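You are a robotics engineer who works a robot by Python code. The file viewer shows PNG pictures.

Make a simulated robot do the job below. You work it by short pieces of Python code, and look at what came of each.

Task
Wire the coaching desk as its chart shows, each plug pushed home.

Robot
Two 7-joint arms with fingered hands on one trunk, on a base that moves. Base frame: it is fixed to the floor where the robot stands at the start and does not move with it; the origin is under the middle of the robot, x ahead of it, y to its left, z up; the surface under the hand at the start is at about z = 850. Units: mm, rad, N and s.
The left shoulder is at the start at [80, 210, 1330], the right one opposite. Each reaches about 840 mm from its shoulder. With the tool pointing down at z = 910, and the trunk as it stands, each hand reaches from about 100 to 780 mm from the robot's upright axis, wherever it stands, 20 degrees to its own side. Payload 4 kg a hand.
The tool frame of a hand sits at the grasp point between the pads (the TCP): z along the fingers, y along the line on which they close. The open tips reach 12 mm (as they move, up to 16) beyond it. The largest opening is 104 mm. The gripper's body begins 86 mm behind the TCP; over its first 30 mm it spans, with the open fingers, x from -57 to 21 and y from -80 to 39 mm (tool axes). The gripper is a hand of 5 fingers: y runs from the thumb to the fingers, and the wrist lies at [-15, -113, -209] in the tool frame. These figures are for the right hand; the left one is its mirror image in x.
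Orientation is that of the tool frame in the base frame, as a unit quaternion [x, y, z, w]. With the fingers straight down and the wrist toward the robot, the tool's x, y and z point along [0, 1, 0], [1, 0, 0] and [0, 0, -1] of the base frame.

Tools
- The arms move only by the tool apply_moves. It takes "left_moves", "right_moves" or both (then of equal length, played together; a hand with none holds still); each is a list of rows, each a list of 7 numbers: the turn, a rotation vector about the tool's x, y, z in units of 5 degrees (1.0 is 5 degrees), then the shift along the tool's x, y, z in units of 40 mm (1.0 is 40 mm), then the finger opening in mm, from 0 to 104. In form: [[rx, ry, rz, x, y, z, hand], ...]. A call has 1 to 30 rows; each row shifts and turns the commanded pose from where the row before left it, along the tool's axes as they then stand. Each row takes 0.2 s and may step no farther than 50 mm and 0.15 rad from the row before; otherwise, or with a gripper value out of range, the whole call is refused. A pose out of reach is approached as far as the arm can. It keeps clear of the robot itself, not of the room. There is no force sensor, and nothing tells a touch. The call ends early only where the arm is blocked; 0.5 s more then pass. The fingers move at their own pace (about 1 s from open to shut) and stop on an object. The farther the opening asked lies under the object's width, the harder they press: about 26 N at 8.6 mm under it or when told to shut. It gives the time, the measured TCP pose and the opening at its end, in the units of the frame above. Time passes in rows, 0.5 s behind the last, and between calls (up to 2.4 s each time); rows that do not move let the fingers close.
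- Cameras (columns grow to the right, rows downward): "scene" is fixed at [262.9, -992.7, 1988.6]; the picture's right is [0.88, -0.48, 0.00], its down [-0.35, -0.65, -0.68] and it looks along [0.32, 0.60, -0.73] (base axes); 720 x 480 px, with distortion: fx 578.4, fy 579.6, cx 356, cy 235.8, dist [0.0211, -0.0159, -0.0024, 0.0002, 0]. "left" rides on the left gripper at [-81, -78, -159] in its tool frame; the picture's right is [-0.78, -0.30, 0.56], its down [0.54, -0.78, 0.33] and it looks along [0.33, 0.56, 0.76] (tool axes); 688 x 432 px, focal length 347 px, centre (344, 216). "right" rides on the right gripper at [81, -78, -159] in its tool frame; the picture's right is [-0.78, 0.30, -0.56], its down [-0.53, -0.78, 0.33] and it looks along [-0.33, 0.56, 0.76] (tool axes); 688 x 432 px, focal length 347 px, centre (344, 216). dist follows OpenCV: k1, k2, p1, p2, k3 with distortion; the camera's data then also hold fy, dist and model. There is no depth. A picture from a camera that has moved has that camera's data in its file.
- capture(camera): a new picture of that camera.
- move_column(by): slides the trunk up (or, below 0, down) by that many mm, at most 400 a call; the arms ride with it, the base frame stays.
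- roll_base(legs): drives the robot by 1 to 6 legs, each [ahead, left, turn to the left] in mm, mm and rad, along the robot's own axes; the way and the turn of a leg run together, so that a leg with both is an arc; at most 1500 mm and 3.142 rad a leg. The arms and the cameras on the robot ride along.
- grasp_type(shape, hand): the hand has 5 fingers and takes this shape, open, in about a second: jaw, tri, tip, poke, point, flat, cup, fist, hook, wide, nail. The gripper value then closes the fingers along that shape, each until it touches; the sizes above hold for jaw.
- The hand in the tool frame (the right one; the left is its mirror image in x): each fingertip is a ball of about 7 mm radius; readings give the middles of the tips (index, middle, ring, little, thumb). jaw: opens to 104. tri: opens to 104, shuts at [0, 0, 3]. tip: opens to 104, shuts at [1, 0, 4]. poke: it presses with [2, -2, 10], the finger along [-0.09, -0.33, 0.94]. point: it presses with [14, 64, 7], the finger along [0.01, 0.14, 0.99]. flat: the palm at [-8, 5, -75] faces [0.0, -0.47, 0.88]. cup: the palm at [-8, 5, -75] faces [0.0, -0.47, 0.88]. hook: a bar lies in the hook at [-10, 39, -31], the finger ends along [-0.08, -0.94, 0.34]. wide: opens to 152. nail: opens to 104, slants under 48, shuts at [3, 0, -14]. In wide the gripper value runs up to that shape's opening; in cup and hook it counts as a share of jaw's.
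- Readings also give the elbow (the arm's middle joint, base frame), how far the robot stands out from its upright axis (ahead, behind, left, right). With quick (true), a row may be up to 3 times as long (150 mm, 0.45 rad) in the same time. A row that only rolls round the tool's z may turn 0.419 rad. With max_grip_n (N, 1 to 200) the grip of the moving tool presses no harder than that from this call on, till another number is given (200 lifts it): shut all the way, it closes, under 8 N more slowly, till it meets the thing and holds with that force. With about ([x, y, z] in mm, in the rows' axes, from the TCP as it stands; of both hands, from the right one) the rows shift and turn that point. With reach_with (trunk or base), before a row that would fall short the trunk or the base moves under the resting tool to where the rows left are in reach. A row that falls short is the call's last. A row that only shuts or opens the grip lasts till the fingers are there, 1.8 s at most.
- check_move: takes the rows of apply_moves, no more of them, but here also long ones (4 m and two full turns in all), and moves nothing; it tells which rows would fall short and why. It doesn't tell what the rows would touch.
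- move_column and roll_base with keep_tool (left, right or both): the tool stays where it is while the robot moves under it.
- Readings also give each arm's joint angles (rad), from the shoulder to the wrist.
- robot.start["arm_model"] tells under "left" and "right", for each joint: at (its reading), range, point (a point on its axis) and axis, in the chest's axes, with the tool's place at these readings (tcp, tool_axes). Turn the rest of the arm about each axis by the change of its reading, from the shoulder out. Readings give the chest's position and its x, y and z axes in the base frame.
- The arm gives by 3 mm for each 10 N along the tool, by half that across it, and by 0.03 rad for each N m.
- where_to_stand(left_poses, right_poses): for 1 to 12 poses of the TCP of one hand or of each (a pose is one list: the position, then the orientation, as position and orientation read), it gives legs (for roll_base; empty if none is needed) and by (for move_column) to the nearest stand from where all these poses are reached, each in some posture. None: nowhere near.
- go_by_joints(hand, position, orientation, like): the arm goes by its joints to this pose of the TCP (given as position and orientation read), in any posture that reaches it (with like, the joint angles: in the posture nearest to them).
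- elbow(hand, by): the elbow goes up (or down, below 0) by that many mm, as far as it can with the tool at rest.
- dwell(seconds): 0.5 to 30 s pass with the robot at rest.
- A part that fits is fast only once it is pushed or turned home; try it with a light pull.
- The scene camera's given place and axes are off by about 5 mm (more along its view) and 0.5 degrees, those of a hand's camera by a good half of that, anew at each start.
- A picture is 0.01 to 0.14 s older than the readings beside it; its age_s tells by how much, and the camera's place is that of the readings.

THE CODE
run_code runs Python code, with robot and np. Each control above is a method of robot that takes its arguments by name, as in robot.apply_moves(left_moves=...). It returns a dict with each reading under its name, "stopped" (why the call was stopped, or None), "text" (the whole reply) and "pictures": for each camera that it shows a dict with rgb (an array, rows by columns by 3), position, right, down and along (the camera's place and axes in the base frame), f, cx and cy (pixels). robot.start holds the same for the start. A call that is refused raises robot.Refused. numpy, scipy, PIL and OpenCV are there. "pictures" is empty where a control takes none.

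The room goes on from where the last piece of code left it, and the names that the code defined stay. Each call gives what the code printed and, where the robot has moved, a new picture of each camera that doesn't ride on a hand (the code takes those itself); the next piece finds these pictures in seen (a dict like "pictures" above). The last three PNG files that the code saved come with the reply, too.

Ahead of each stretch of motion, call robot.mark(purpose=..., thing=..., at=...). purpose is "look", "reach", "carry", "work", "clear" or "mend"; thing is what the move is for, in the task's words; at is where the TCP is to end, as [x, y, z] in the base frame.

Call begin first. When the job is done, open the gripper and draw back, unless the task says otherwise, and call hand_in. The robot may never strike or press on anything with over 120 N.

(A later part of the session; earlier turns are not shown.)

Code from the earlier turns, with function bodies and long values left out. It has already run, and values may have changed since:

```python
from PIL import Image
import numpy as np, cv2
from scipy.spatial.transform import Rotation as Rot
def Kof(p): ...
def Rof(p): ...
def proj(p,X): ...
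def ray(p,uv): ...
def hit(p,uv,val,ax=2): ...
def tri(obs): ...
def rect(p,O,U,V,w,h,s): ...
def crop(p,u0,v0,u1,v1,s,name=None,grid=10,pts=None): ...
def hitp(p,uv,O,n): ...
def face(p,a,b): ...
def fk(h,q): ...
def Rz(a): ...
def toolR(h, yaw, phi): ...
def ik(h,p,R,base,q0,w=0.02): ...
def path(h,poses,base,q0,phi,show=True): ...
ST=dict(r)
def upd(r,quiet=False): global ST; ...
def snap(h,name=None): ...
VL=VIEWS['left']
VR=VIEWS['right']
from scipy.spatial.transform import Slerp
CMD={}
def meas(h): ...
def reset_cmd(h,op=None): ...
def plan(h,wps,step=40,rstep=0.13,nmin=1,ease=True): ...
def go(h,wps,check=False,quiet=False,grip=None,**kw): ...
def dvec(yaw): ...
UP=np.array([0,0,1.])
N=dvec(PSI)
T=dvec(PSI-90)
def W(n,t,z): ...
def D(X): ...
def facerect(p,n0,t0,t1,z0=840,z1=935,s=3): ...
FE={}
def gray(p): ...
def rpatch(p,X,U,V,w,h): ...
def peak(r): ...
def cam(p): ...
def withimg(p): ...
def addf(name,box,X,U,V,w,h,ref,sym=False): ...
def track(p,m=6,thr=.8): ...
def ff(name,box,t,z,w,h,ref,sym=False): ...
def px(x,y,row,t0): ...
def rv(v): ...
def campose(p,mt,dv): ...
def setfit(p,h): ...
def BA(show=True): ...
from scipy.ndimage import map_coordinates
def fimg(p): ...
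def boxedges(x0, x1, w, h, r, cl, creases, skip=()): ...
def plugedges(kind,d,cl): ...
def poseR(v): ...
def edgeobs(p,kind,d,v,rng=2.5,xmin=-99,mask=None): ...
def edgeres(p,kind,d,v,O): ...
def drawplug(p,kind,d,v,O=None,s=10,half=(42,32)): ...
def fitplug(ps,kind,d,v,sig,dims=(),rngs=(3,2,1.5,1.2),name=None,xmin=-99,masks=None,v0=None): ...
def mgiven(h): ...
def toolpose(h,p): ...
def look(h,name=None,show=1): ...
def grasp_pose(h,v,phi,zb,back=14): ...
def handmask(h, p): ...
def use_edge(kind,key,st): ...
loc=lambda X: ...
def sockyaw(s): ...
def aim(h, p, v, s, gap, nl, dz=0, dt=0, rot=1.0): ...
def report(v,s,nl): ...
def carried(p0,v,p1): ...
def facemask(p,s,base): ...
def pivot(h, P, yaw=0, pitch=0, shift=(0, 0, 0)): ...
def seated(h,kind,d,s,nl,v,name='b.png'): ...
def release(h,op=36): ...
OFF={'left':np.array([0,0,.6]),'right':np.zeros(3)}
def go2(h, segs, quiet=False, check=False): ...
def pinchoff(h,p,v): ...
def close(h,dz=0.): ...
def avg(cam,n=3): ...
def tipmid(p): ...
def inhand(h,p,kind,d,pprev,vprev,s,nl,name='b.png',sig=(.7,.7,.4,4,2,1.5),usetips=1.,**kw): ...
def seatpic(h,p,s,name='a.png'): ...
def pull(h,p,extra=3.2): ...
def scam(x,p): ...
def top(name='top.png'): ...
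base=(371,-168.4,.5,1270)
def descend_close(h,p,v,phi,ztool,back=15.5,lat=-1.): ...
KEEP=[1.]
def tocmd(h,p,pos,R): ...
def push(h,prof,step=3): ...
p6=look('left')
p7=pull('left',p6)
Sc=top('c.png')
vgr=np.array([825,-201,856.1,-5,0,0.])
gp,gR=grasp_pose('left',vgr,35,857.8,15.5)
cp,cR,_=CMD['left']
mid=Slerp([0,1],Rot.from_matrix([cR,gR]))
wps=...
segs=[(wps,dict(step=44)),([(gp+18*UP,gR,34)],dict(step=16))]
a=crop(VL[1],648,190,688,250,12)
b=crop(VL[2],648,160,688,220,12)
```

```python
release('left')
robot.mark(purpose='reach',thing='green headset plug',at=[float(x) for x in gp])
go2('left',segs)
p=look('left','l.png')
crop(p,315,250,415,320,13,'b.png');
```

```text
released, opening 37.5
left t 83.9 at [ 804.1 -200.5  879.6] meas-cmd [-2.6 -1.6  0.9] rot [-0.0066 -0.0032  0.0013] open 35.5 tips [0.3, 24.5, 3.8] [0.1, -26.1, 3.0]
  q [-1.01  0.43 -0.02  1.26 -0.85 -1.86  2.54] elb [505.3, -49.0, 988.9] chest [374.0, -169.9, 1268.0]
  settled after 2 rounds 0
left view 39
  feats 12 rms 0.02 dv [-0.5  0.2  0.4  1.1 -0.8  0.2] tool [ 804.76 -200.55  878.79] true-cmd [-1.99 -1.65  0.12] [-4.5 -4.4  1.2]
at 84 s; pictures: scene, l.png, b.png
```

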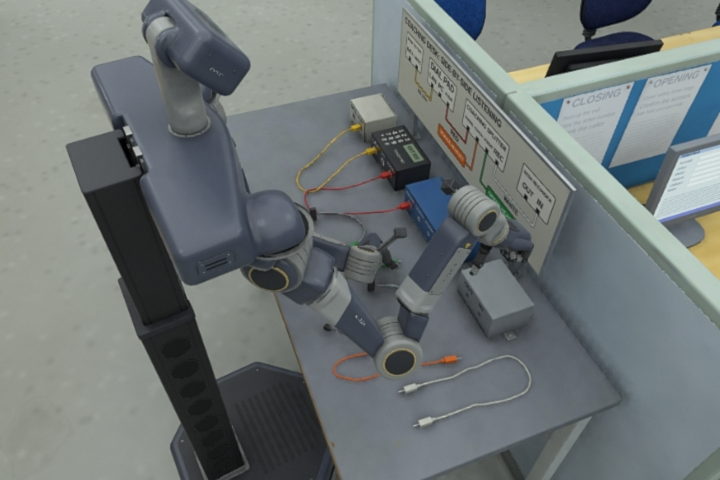

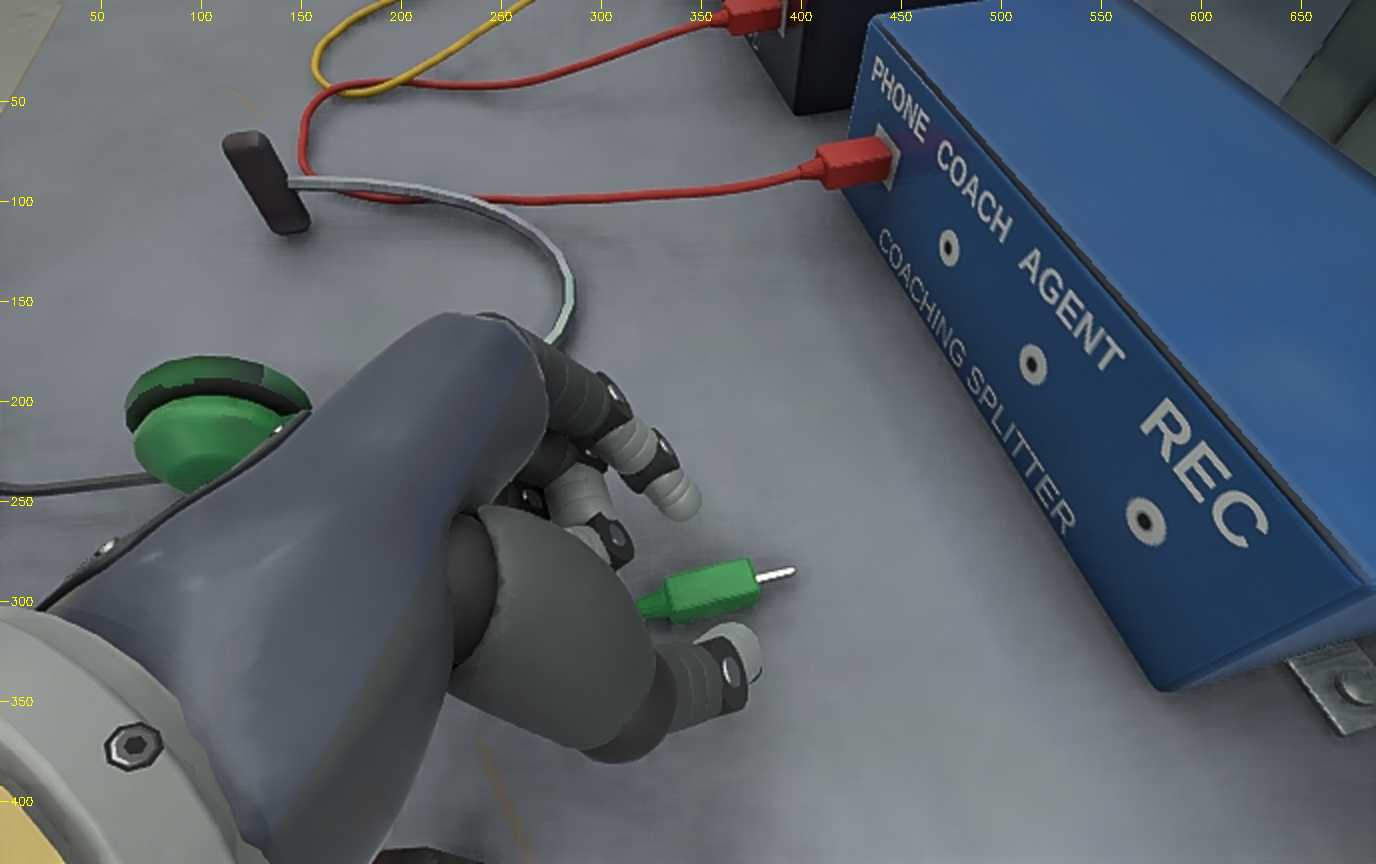

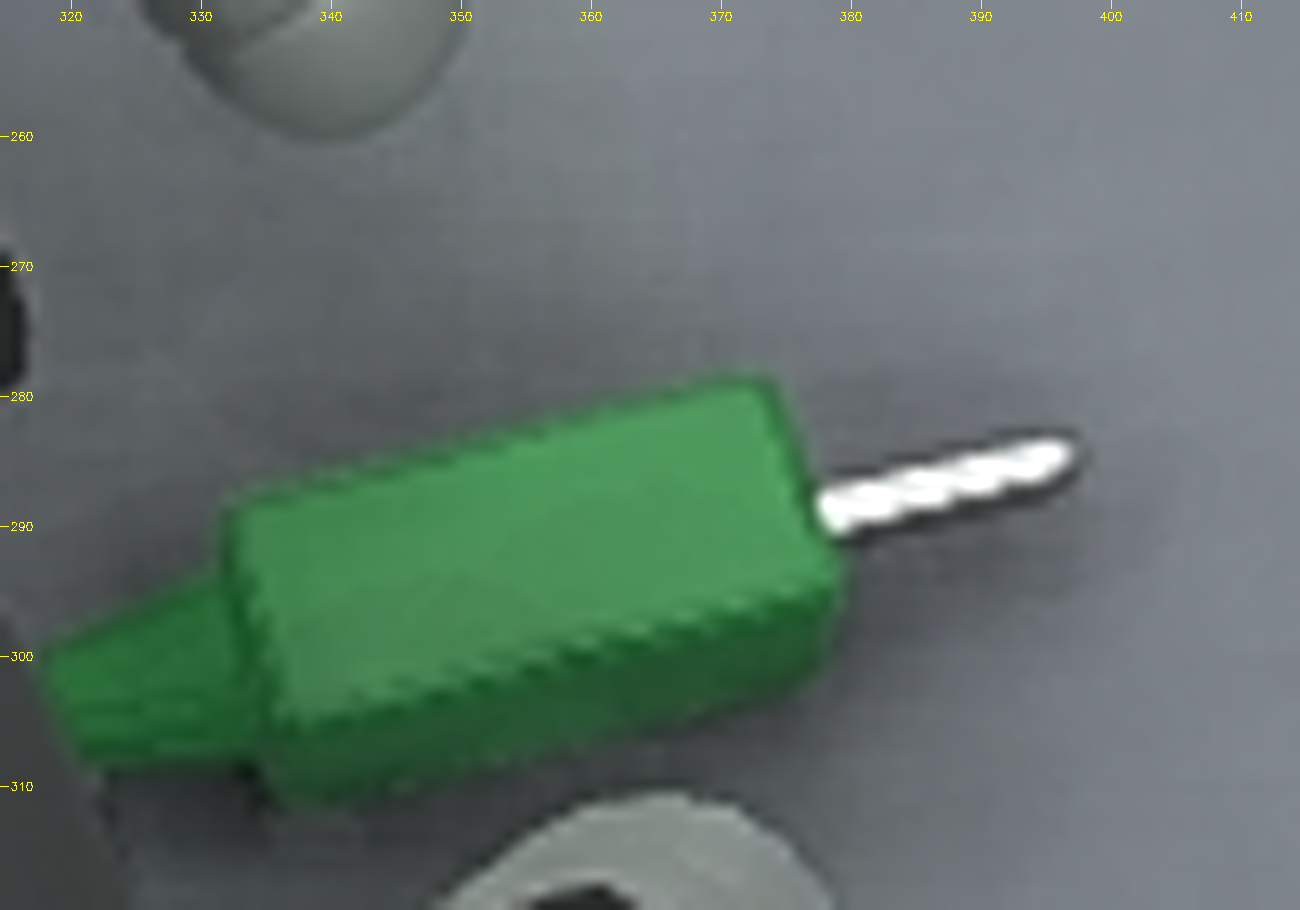

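```python
X,e=tri([(cam(VL[39]),(398.3,284.6)),(cam(VL[1]),(668.2,201.3)),(cam(VL[2]),(679.4,174.3))]);print(X,e)
def use_edge(kind,key,st):
    if key[0]=='b':
        if key[1]==2: return False
        if key[1]==1 and key[2]==1: return key[3]==1
        return st=='sil' and not(key[1]==1 and key[3]==0)
    if key[0]=='n':
        if key[1]==0: return key[3]==1
        if key[1]==1: return key[2]==1 and key[3]==1
        return False
    return False
JK=dict(L=27.,W=12.5,H=11,r=1.2,nl=14.,pr=1.75)
inb=lambda q:q[0]>684 or q[0]<3
v0=np.r_[X-14*dvec(-5),-5,0,0]
vg,JK=fitplug([VL[39],VL[1],VL[2],VR[0]],'jack',JK,v0,[5,5,5,10,.1,.1],dims=('L','W','H'),name='a.png',masks=[None,inb,inb,None])
print('tip in plug frame',poseR(vg).T@(X-vg[:3]))
im=rect(withimg(VL[39]),FE['rec']['X']-10*T+10*UP,T,-UP,20,20,30);Image.fromarray(im).save('b.png')
print({k:D(FE[k]['X']).round(2).tolist() for k in ('phone','coach','agent','rec','audio','out')})
```

```text
[ 838.16078152 -203.59138396  855.30556608] [array([-0.6,  0.2]), array([-0.2, -0.4]), array([-0.1,  0. ])]
pose [ 823.88 -201.77  856.12   -7.98   -0.01   -0.01] {'L': 27.0, 'W': 10.72, 'H': 14.72} n [41, 10, 0, 12] med [0.06, 0.07, 0.17]
tip in plug frame [14.39403088  0.17603155 -0.81547832]
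{'phone': [945.67, -57.39, 889.68], 'coach': [945.33, 0.8, 889.59], 'agent': [944.9, 58.8, 889.7], 'rec': [944.46, 116.79, 889.82], 'audio': [946.55, -192.3, 889.71], 'out': [943.38, 270.25, 889.69]}
at 84 s; pictures: a.png, b.png
```

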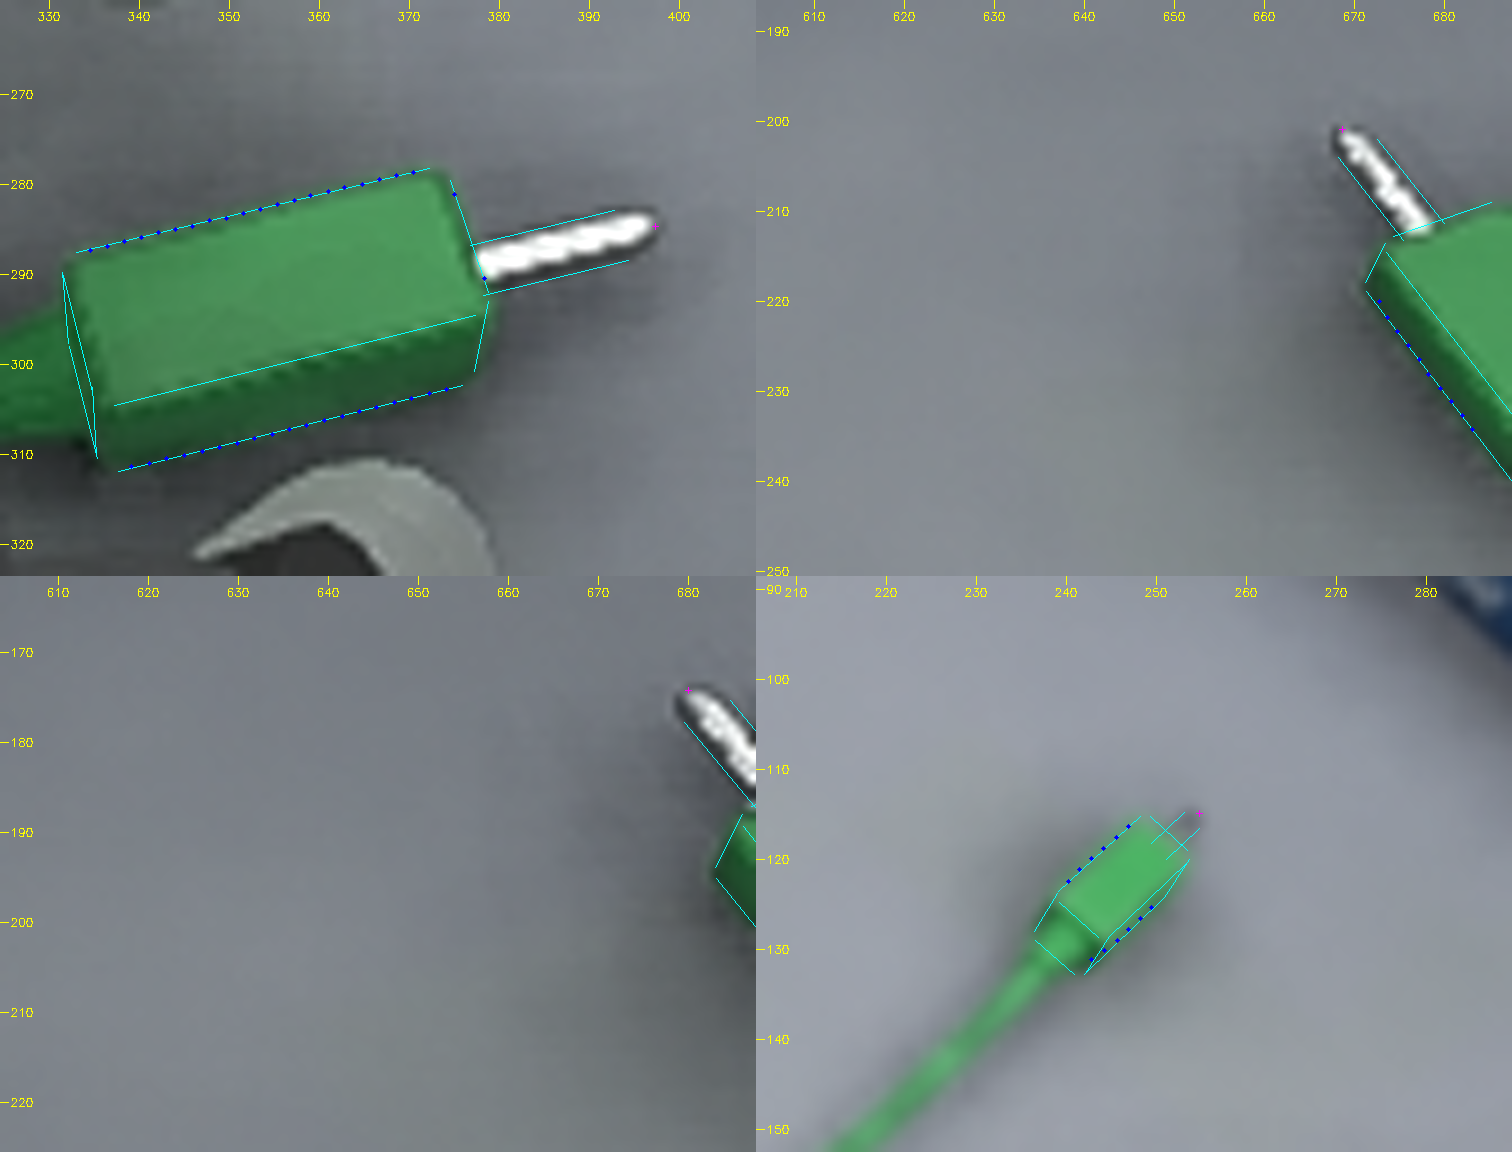

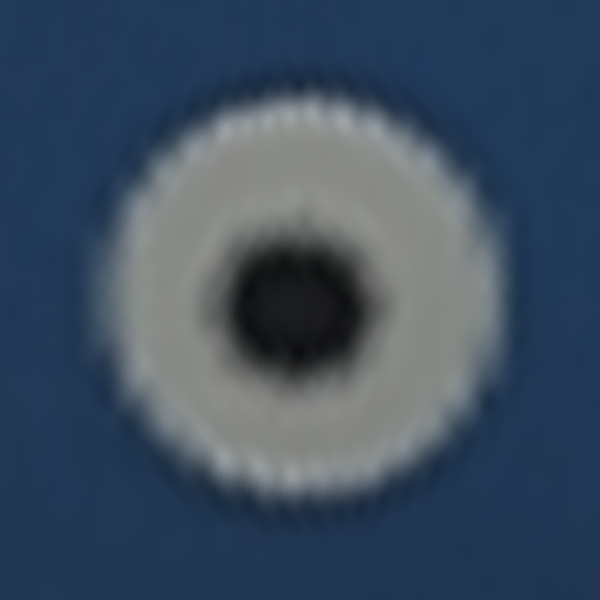

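```python
JK=dict(L=27.,W=11.85,H=12.2,r=1.2,nl=14.3,pr=1.75);NLJ=14.3;ZJ=855.9
_eo=edgeobs
def edgeobs(p,kind,d,v,rng=2.5,xmin=-99,mask=None):
    R=poseR(v);c=cam(p);cl=R.T@(c['position']-v[:3]);O=[];im=fimg(p)
    for key,st,A,B in plugedges(kind,d,cl):
        if not use_edge(kind,key,st): continue
        a,b=proj(c,v[:3]+R@A),proj(c,v[:3]+R@B);Ln=np.linalg.norm(b-a)
        if Ln<4: continue
        t=(b-a)/Ln;n=np.array([-t[1],t[0]])
        for s in np.linspace(1.7/Ln,1-1.7/Ln,max(2,int(Ln/2))):
            Xl=A+(B-A)*s
            if Xl[0]<xmin: continue
            if key[0]=='b' and key[1]==1 and key[2]==0 and abs(Xl[1])<4.8: continue
            if key[0]=='b' and key[1]==1 and key[2]==1 and abs(Xl[1])<d.get('skip',0): continue
            q=a+(b-a)*s
            if mask is not None and mask(q): continue
            k=np.arange(-rng-1,rng+1.01,.125);pts=q+k[:,None]*n
            pr=np.stack([np.mean([map_coordinates(im[...,ch],[(pts+e*t)[:,1],(pts+e*t)[:,0]],order=1) for e in(-1,0,1)],0) for ch in range(3)],1)
            if key[0]=='b' and d.get('chroma',True): pr=pr-pr.mean(1,keepdims=True)
            g=np.linalg.norm(pr[16:]-pr[:-16],axis=1);kk=k[8:-8]
            g2=g*np.exp(-.5*(kk/(rng*1.2))**2);i=g2.argmax()
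            while 0<i<len(g)-1 and (g[i+1]>g[i] or g[i-1]>g[i]): i+=1 if g[i+1]>g[i] else -1
            if g[i]<9 or i in(0,len(g)-1): continue
            sl=slice(max(0,i-6),i+7);ww=np.clip(g[sl]-.7*g[i],0,None)
            O.append((key,s,q+n*(ww@kk[sl]/ww.sum())))
    return O
vg,_=fitplug([p],'jack',JK,np.r_[vg[:2],ZJ,vg[3],0,0],[3,3,.1,5,.3,.3]);pinchoff('left',p,vg)
KEEP[0]=.6;OFF['left']=np.array([0,0,0.])
ph=descend_close('left',p,vg,35,860.5,back=16);KEEP[0]=1.
vh,_=fitplug([ph],'jack',JK,vg,[3,3,.15,5,.7,1],masks=[handmask('left',ph)],name='b.png');pinchoff('left',ph,vh)
print(ST['left_fingertips'])
```

```text
pose [ 824.17 -201.64  855.88   -7.86   -0.03    0.25] {} n [45] med [0.08]
  pinch middle in plug frame [-17.5  -2.2  20. ]
left t 86.4 at [ 804.3 -198.8  860.2] meas-cmd [-2.3 -0.2 -0.3] rot [-0.0046  0.0019 -0.0003] open 19.1 tips [-2.2, 11.1, 2.4] [-2.0, -11.5, 0.4]
left view 40
  feats 11 rms 0.02 dv [-0.3 -0.   0.1 -0.4 -0.7  1.7] tool [ 804.13 -199.06  860.11] true-cmd [-2.47 -0.49 -0.39] [-3.   1.1 -0.3]
pose [ 824.28 -201.78  855.87   -9.98   -0.06    1.08] {} n [26] med [0.06]
  pinch middle in plug frame [-17.8  -0.8   4.3]
[[-2.2, 11.1, 2.4], [8.8, -3.0, -57.8], [25.5, -5.9, -64.6], [35.3, -5.6, -70.2], [-2.0, -11.5, 0.4]]
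at 86 s; pictures: scene, b.png
```

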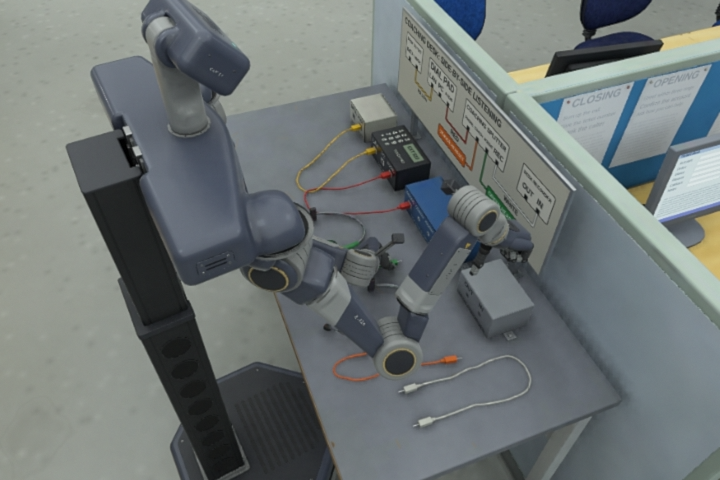

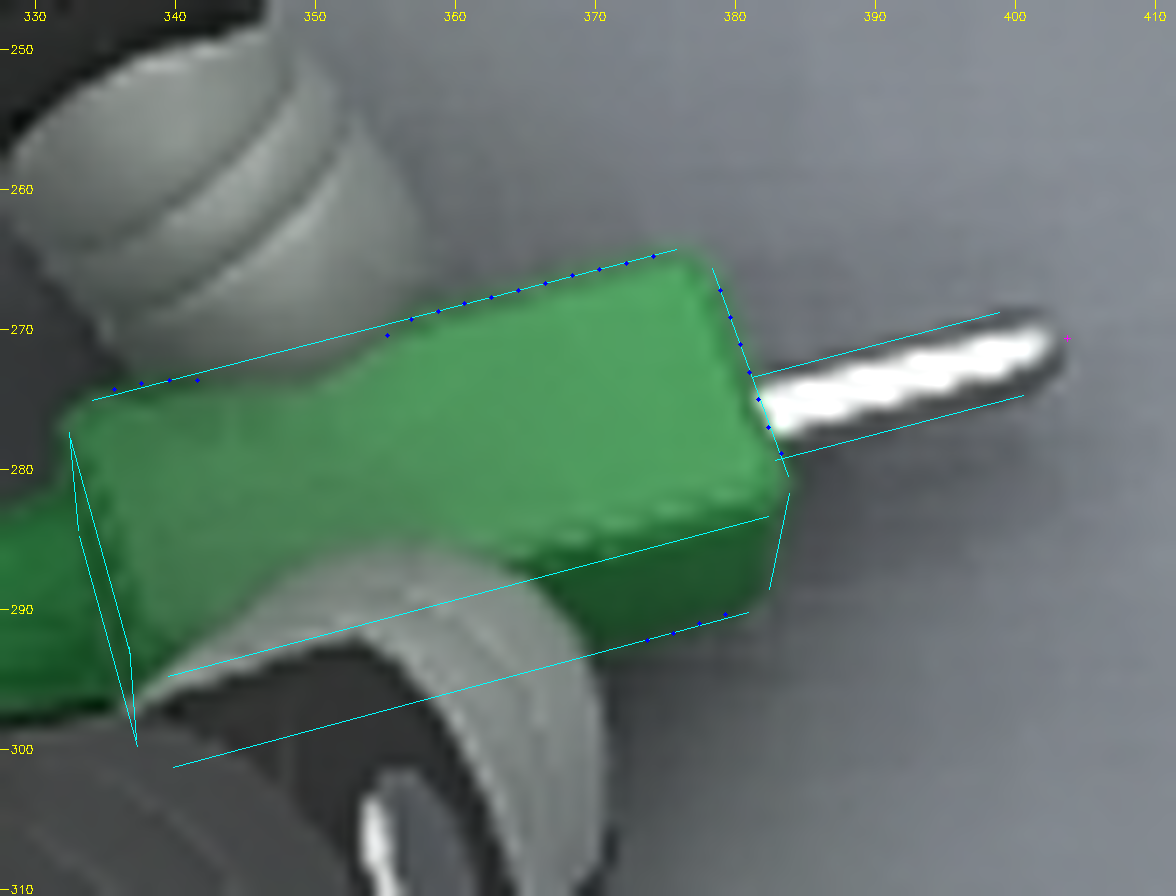

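```python
KEEP[0]=.6;tp_,tR_=aim('left',ph,vh,'agent',6,NLJ,dz=1.5);KEEP[0]=1.
cp,cR,_=CMD['left']
robot.mark(purpose='carry',thing='green headset plug to AGENT',at=[float(x) for x in tp_])
segs=[([(cp+np.array([8,2,20]),cR,0),(tp_-20*N,tR_,0)],dict(step=28)),([(tp_,tR_,0)],dict(step=7))]
go2('left',segs,check=True)
go2('left',segs)
p1=look('left','l.png')
v1=inhand('left',p1,'jack',JK,ph,vh,'agent',NLJ,sig=(.7,.7,.3,4,1,1));print(p1['obs'].keys(),p1['sd'].round(2))
```

```text
8 rows: every row is in reach
left fingertips at the last pose, as now bent (base frame): [[892.0, -166.0, 896.0], [848.0, -174.0, 939.0], [831.0, -176.0, 935.0], [819.0, -175.0, 934.0], [888.0, -188.0, 896.0]]
left t 88.4 at [ 885.1 -175.6  895.8] meas-cmd [-5.2  0.9  0.1] rot [0.0041 0.0017 0.0021] open 15.5 tips [-1.1, 10.5, 1.6] [-1.5, -11.4, 1.6]
  q [-0.86  0.53  0.06  1.18 -0.88 -1.7   2.37] elb [536.6, -63.0, 1003.3] chest [375.2, -169.9, 1269.7]
  settled after 3 rounds 0
left view 41
  feats 8 rms 0.03 dv [ 0.2  0.3 -0.9 -0.3  1.  -0.7] tool [ 886.16 -176.12  896.07] true-cmd [-4.16  0.36  0.33] [2.6 1.4 0.3]
  tips moved (ahead,left,up) [-0.54 -0.28 -0.62] prior [ 905.92 -178.27  891.07   -7.85    0.09    0.31]
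pose [ 906.21 -178.21  891.07   -6.5     0.07    0.56] {} n [27] med [0.06]
  tip vs agent: ahead -8.95 left 0.53 up 1.39 | yaw 1.4 pitch 0.1 roll 0.6
dict_keys(['coach', 'agent', 'rec', 'tPH', 'tCOACH', 'tAGENT', 'tREC', 'tTER']) [0.26 0.24 0.24 1.24 1.43 0.93]
at 88 s; pictures: scene, l.png, b.png
```

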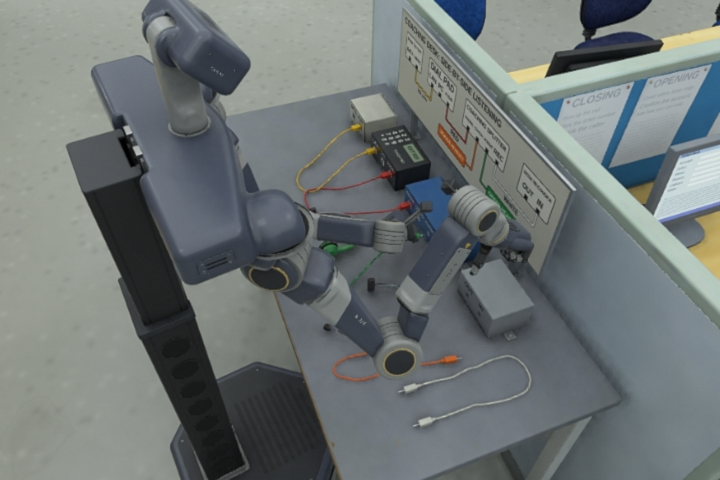

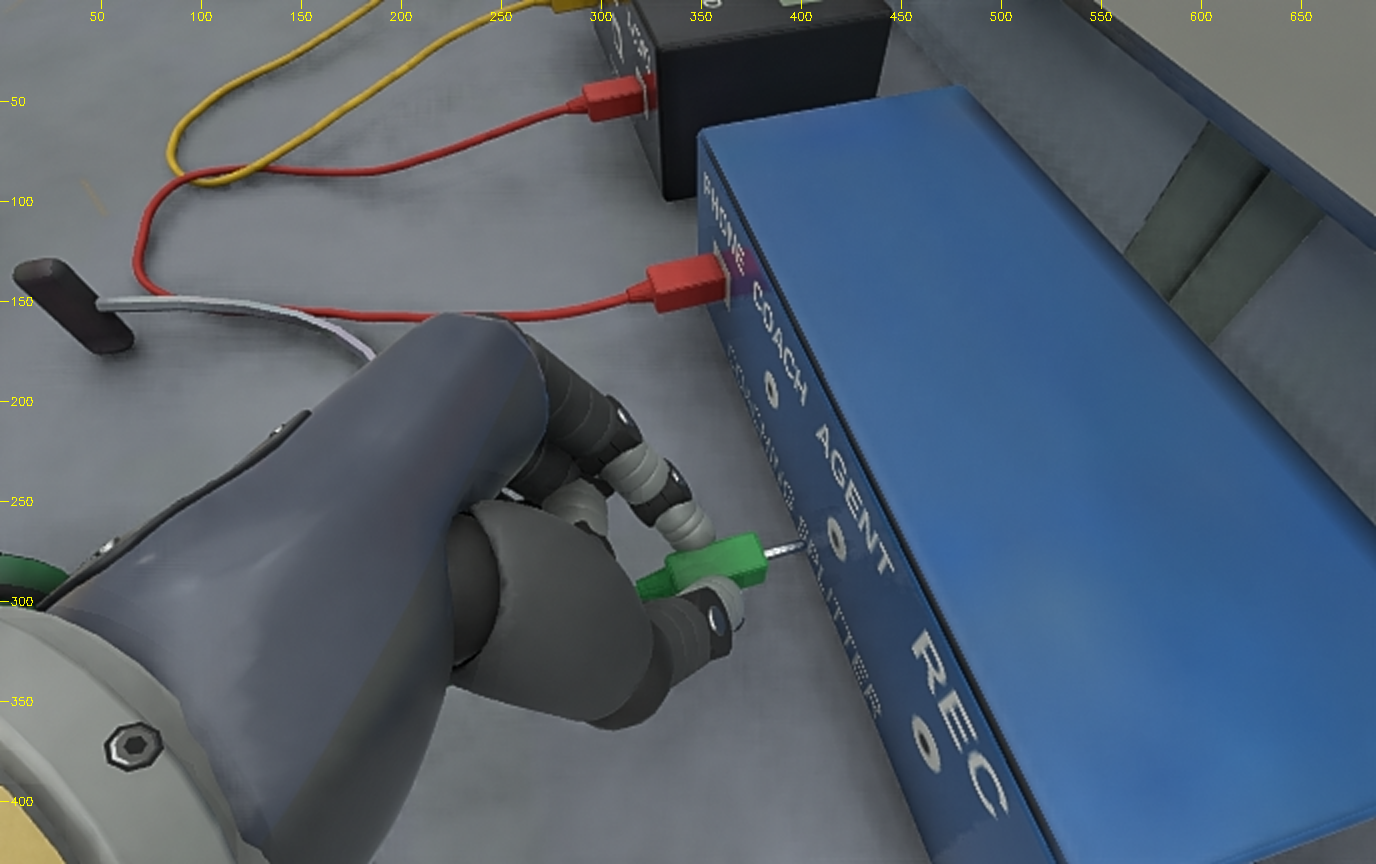

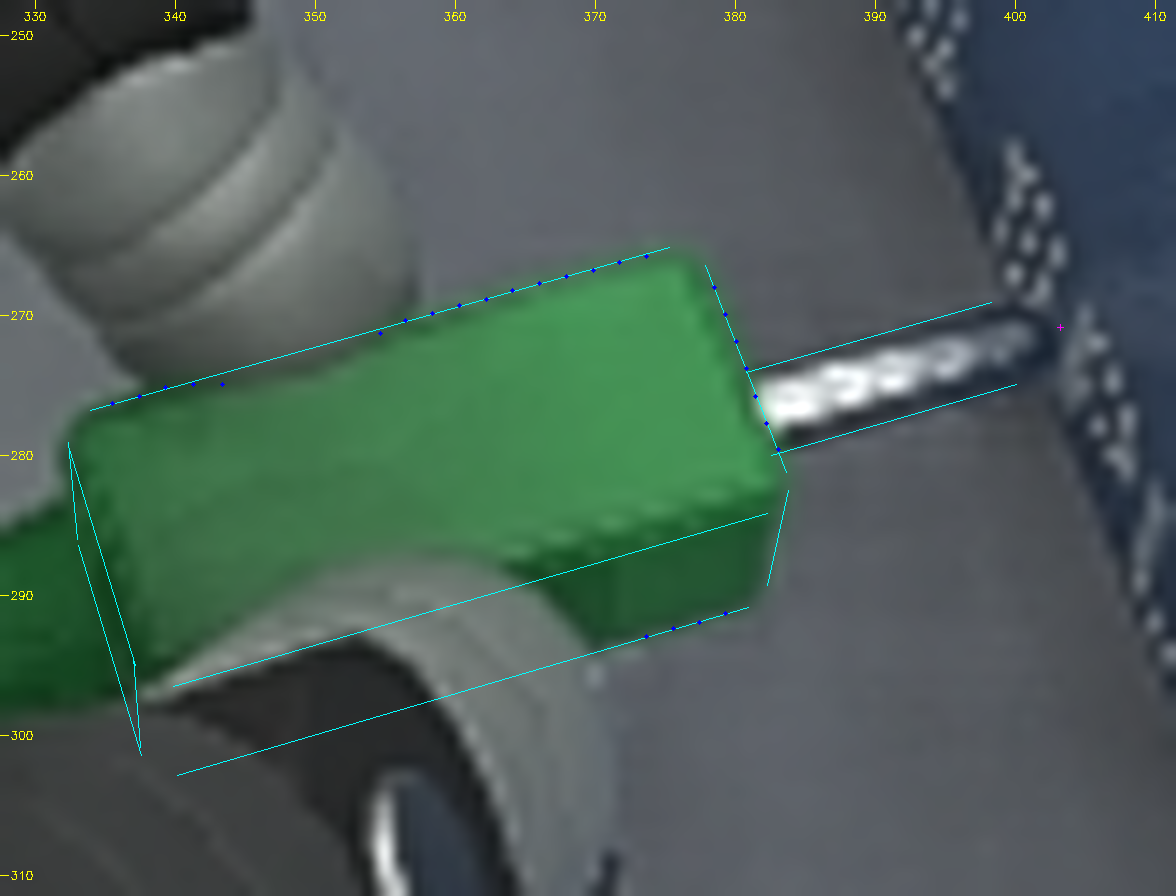

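```python
KEEP[0]=.85;a=aim('left',p1,v1,'agent',2,NLJ,dz=0,rot=.6);KEEP[0]=1.
robot.mark(purpose='work',thing='green headset plug into AGENT',at=[float(x) for x in a[0]+15*N])
go('left',[(*a,0)],nmin=3)
p2=look('left')
v2=inhand('left',p2,'jack',JK,p1,v1,'agent',NLJ,usetips=0,sig=(.5,.5,.15,3,.7,.7));print(p2['obs'].keys(),p2['res'].round(2).tolist())
```

```text
left t 89.2 at [ 894.6 -178.   894.9] meas-cmd [-2.  -0.6  0.5] rot [-0.0012  0.0016 -0.0018] open 15.5 tips [-1.1, 10.5, 1.6] [-1.5, -11.4, 1.6]
  q [-0.85  0.54  0.06  1.17 -0.87 -1.67  2.35] elb [541.0, -59.1, 1003.2] chest [375.2, -169.9, 1269.7]
left view 42
  feats 7 rms 0.04 dv [ 0.6 -0.4 -0.1 -0.3  0.7 -1.5] tool [ 893.73 -177.6   895.53] true-cmd [-2.84 -0.22  1.15] [-1.4  0.4 -1.9]
  tips moved (ahead,left,up) [0. 0. 0.] prior [ 913.76 -180.08  890.55   -7.46   -0.05   -0.  ]
pose [ 913.71 -180.03  890.55   -7.35   -0.08    0.02] {} n [26] med [0.07]
  tip vs agent: ahead -1.23 left -0.48 up 0.93 | yaw 0.5 pitch -0.1 roll 0.0
dict_keys(['coach', 'agent', 'rec', 'tCOACH', 'tAGENT', 'tREC', 'tTER']) [[0.05, 0.06], [-0.05, 0.0], [-0.04, -0.03], [0.04, -0.03], [0.01, -0.04], [0.01, 0.01], [-0.0, 0.05]]
at 89 s; pictures: scene, b.png
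```

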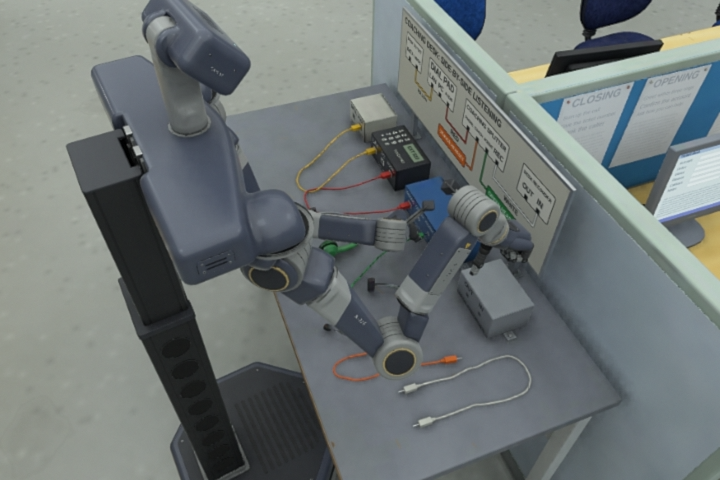

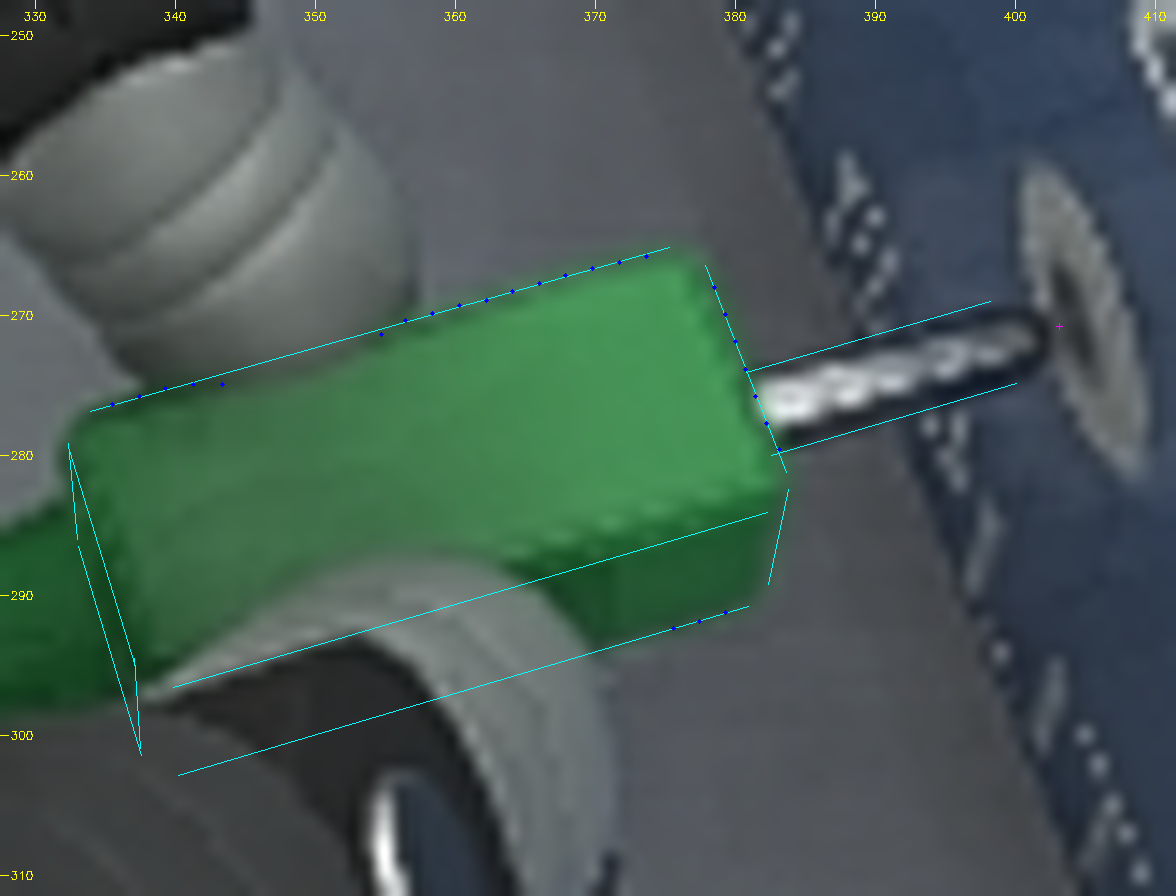

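```python
NLJ=14.;JK['nl']=14.
p3=push('left',[(.6,.6,-.9,0),(3,.6,-.9,0),(6,.6,-.9,0)],step=1.6)
vp=carried(p2,v2,p3)
v3,_=fitplug([p3],'jack',JK,vp,[1.5,1,.3,4,1,1],masks=[handmask('left',p3)],name='b.png');report(v3,'agent',NLJ)
```

```text
left t 90.7 at [ 900.5 -178.5  895. ] meas-cmd [-2.1 -0.9  1.5] rot [-0.0012  0.0016 -0.0018] open 14.1 tips [-0.8, 11.4, 3.0] [0.2, -10.9, 2.0]
  settled after 3 rounds 0
left view 43
  feats 6 rms 0.04 dv [ 0.8 -0.5  1.3 -0.3  0.  -0.4] tool [ 900.06 -177.42  893.94] true-cmd [-2.53  0.19  0.46] [ 0.7  0.6 -1.1]
pose [ 919.71 -179.65  889.05   -8.58   -0.54    0.19] {} n [26] med [0.12]
  tip vs agent: ahead 4.46 left 0.45 up -0.54 | yaw -0.7 pitch -0.5 roll 0.2
at 91 s; pictures: scene, b.png
```

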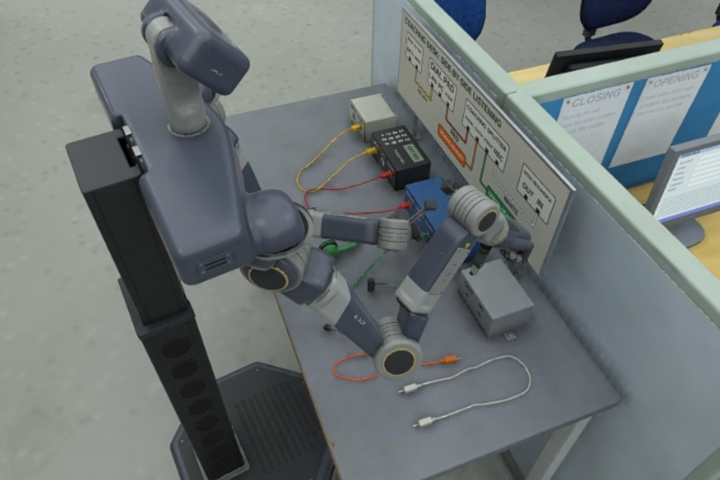

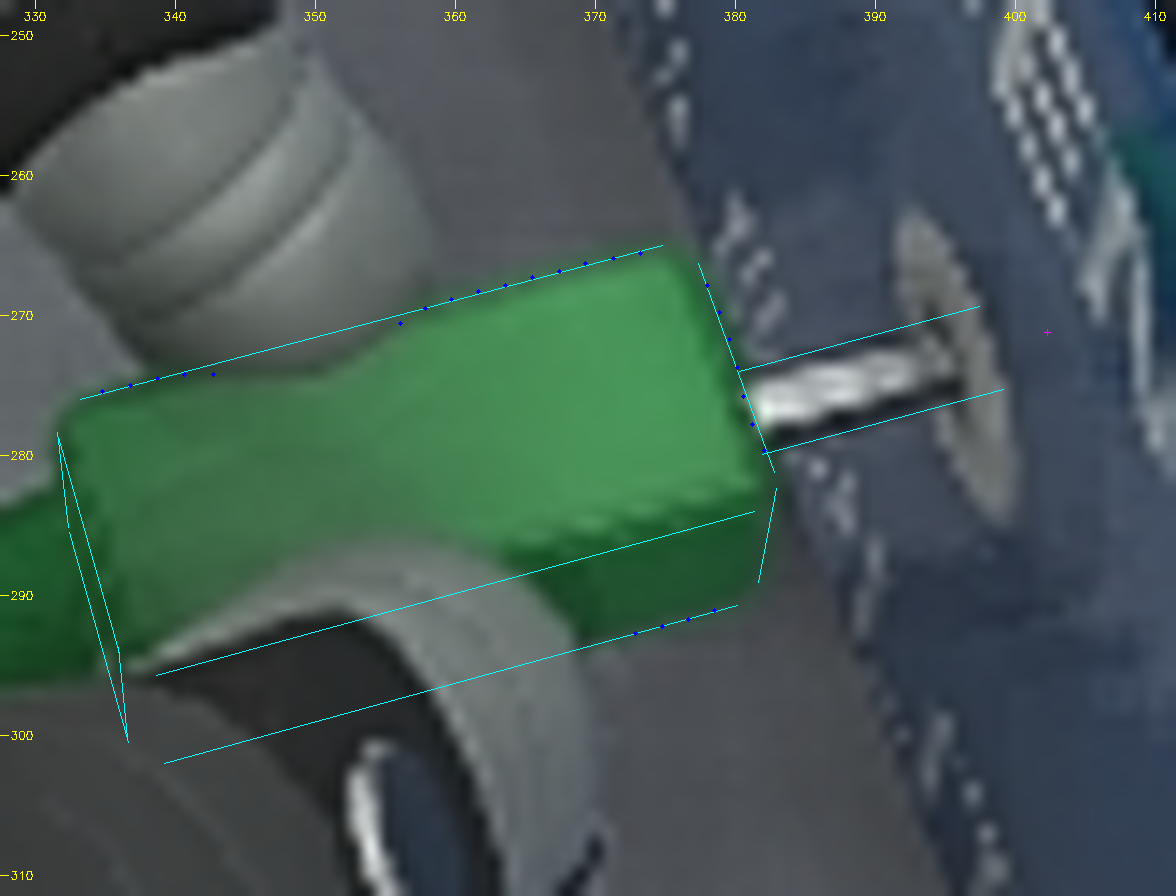

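```python
p4=push('left',[(4,-1.1,-.2,1.),(11,-2.6,-1.2,3),(15,-3,-1.5,3.3)]);_=seatpic('left',p4,'agent')
tp,tR=toolpose('left',p4);print((Rz(sockyaw('')).T@(tp-FE['agent']['X'])).round(1))
```

```text
left t 92.4 at [ 910.3 -180.8  893.8] meas-cmd [-6.7  1.8  1.8] rot [0.0022 0.0096 0.0045] open 12.2 tips [-0.8, 11.4, 3.0] [1.2, -9.7, 0.9]
left view 44
  feats 2 rms 0.03 dv [-0.5 -0.9 -0.  -0.1  0.2 -0.2] tool [ 910.31 -180.83  893.4 ] true-cmd [-6.73  1.81  1.42] [2.7 8.3 7.1]
[-18.7  -1.9   3.6]
at 92 s; pictures: scene, a.png
```

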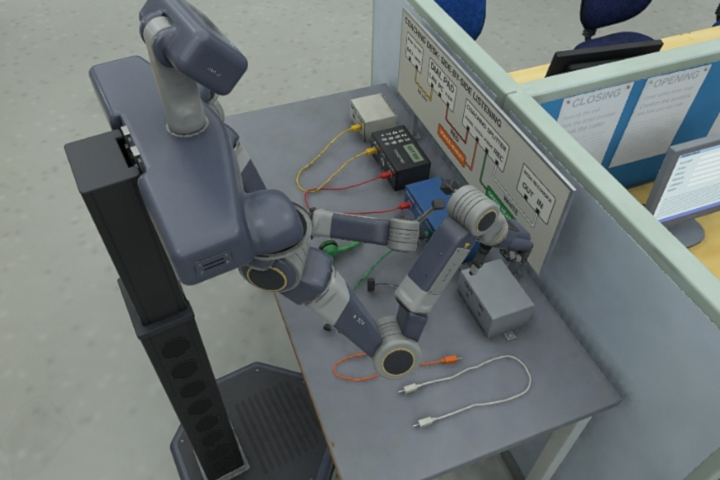

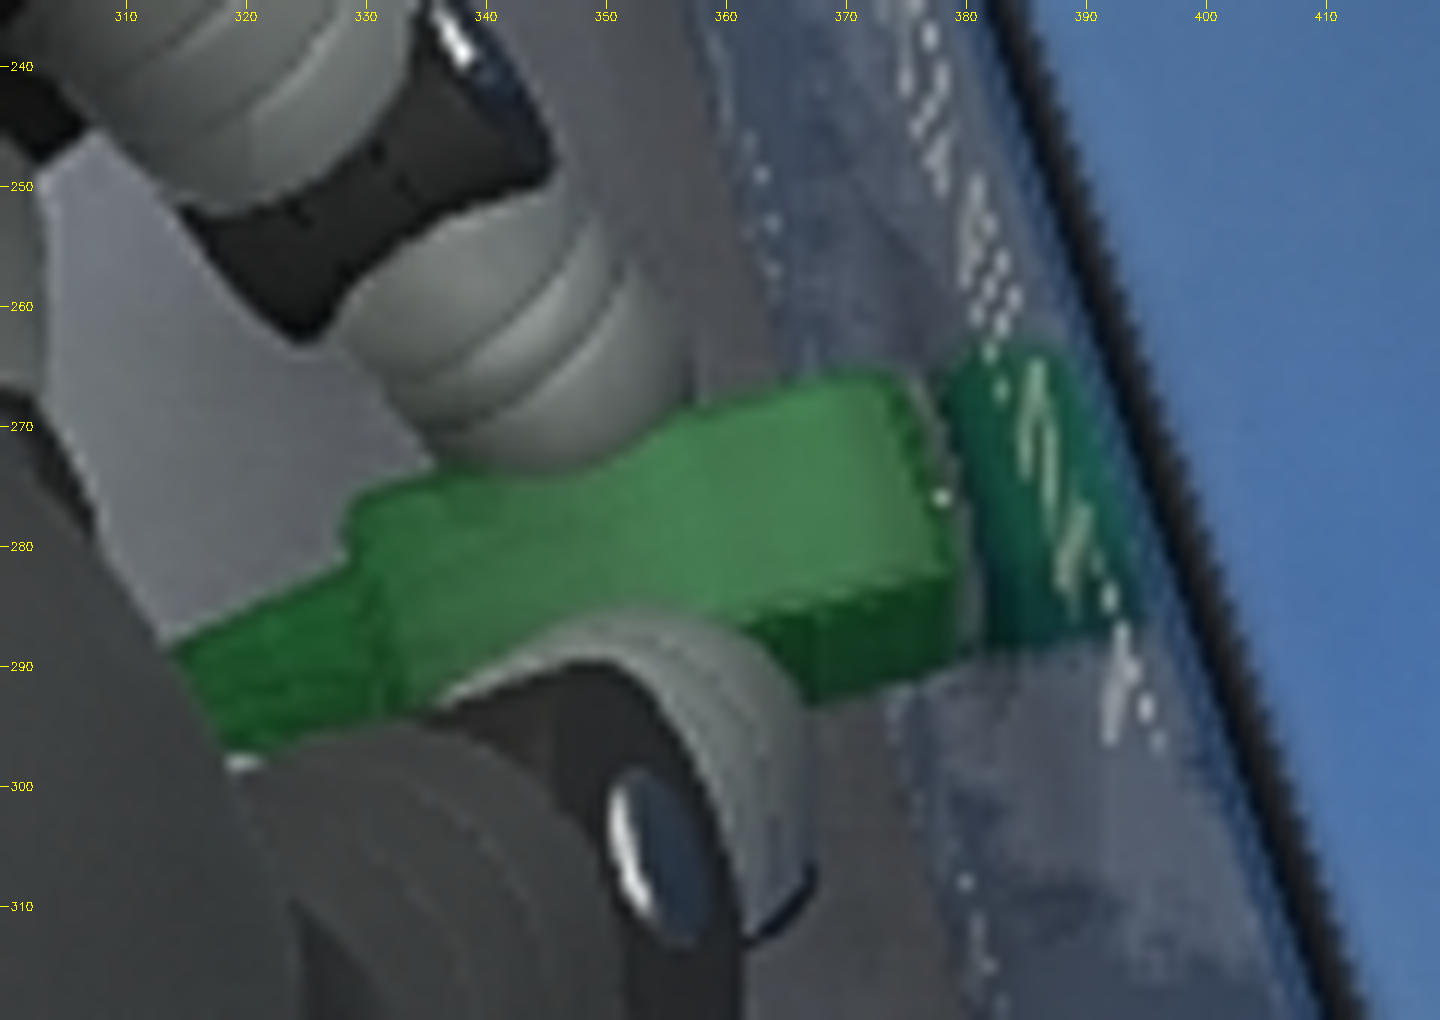

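```python
a=pivot('left',CMD['left'][0],shift=(2,-.3,-.2))
go('left',[(*a,0)],nmin=2,quiet=True)
p5=look('left')
p6=pull('left',p5,extra=2.6)
Image.fromarray(np.hstack([crop(q,355,250,400,305,11) for q in (p4,p5,p6)])).save('a.png')
for q in (p4,p5,p6): print((Rz(sockyaw('')).T@(toolpose('left',q)[0]-FE['agent']['X'])).round(1))
```

```text
left t 93.2 at [ 911.5 -180.3  894.9] meas-cmd [-7.5  2.9  3.1] rot [0.0016 0.0077 0.0064] open 12.1 tips [-0.8, 11.4, 3.0] [2.3, -9.2, 0.5]
  settled after 2 rounds 0
left view 45
  feats 2 rms 0.04 dv [-0.2 -1.6 -0.  -0.3  0.3 -0.1] tool [ 911.09 -181.01  894.69] true-cmd [-7.88  2.2   2.91] [3.5 8.5 6.5]
left t 94.5 at [ 909.5 -180.8  895.1] meas-cmd [ 1. -0.  1.] rot [-0.002   0.0008 -0.003 ] open 12.1 tips [-0.8, 11.4, 3.0] [1.2, -10.4, 1.2]
  settled after 4 rounds 0
left view 46
  feats 3 rms 0.03 dv [ 0.1 -0.2 -0.   0.5 -0.1 -1.1] tool [ 908.96 -180.68  895.38] true-cmd [0.46 0.08 1.27] [-1.2  0.  -1.1]
[-18.6  -1.9   3.6]
[-17.9  -2.1   4.9]
[-20.   -2.    5.5]
at 94 s; pictures: scene, a.png
```

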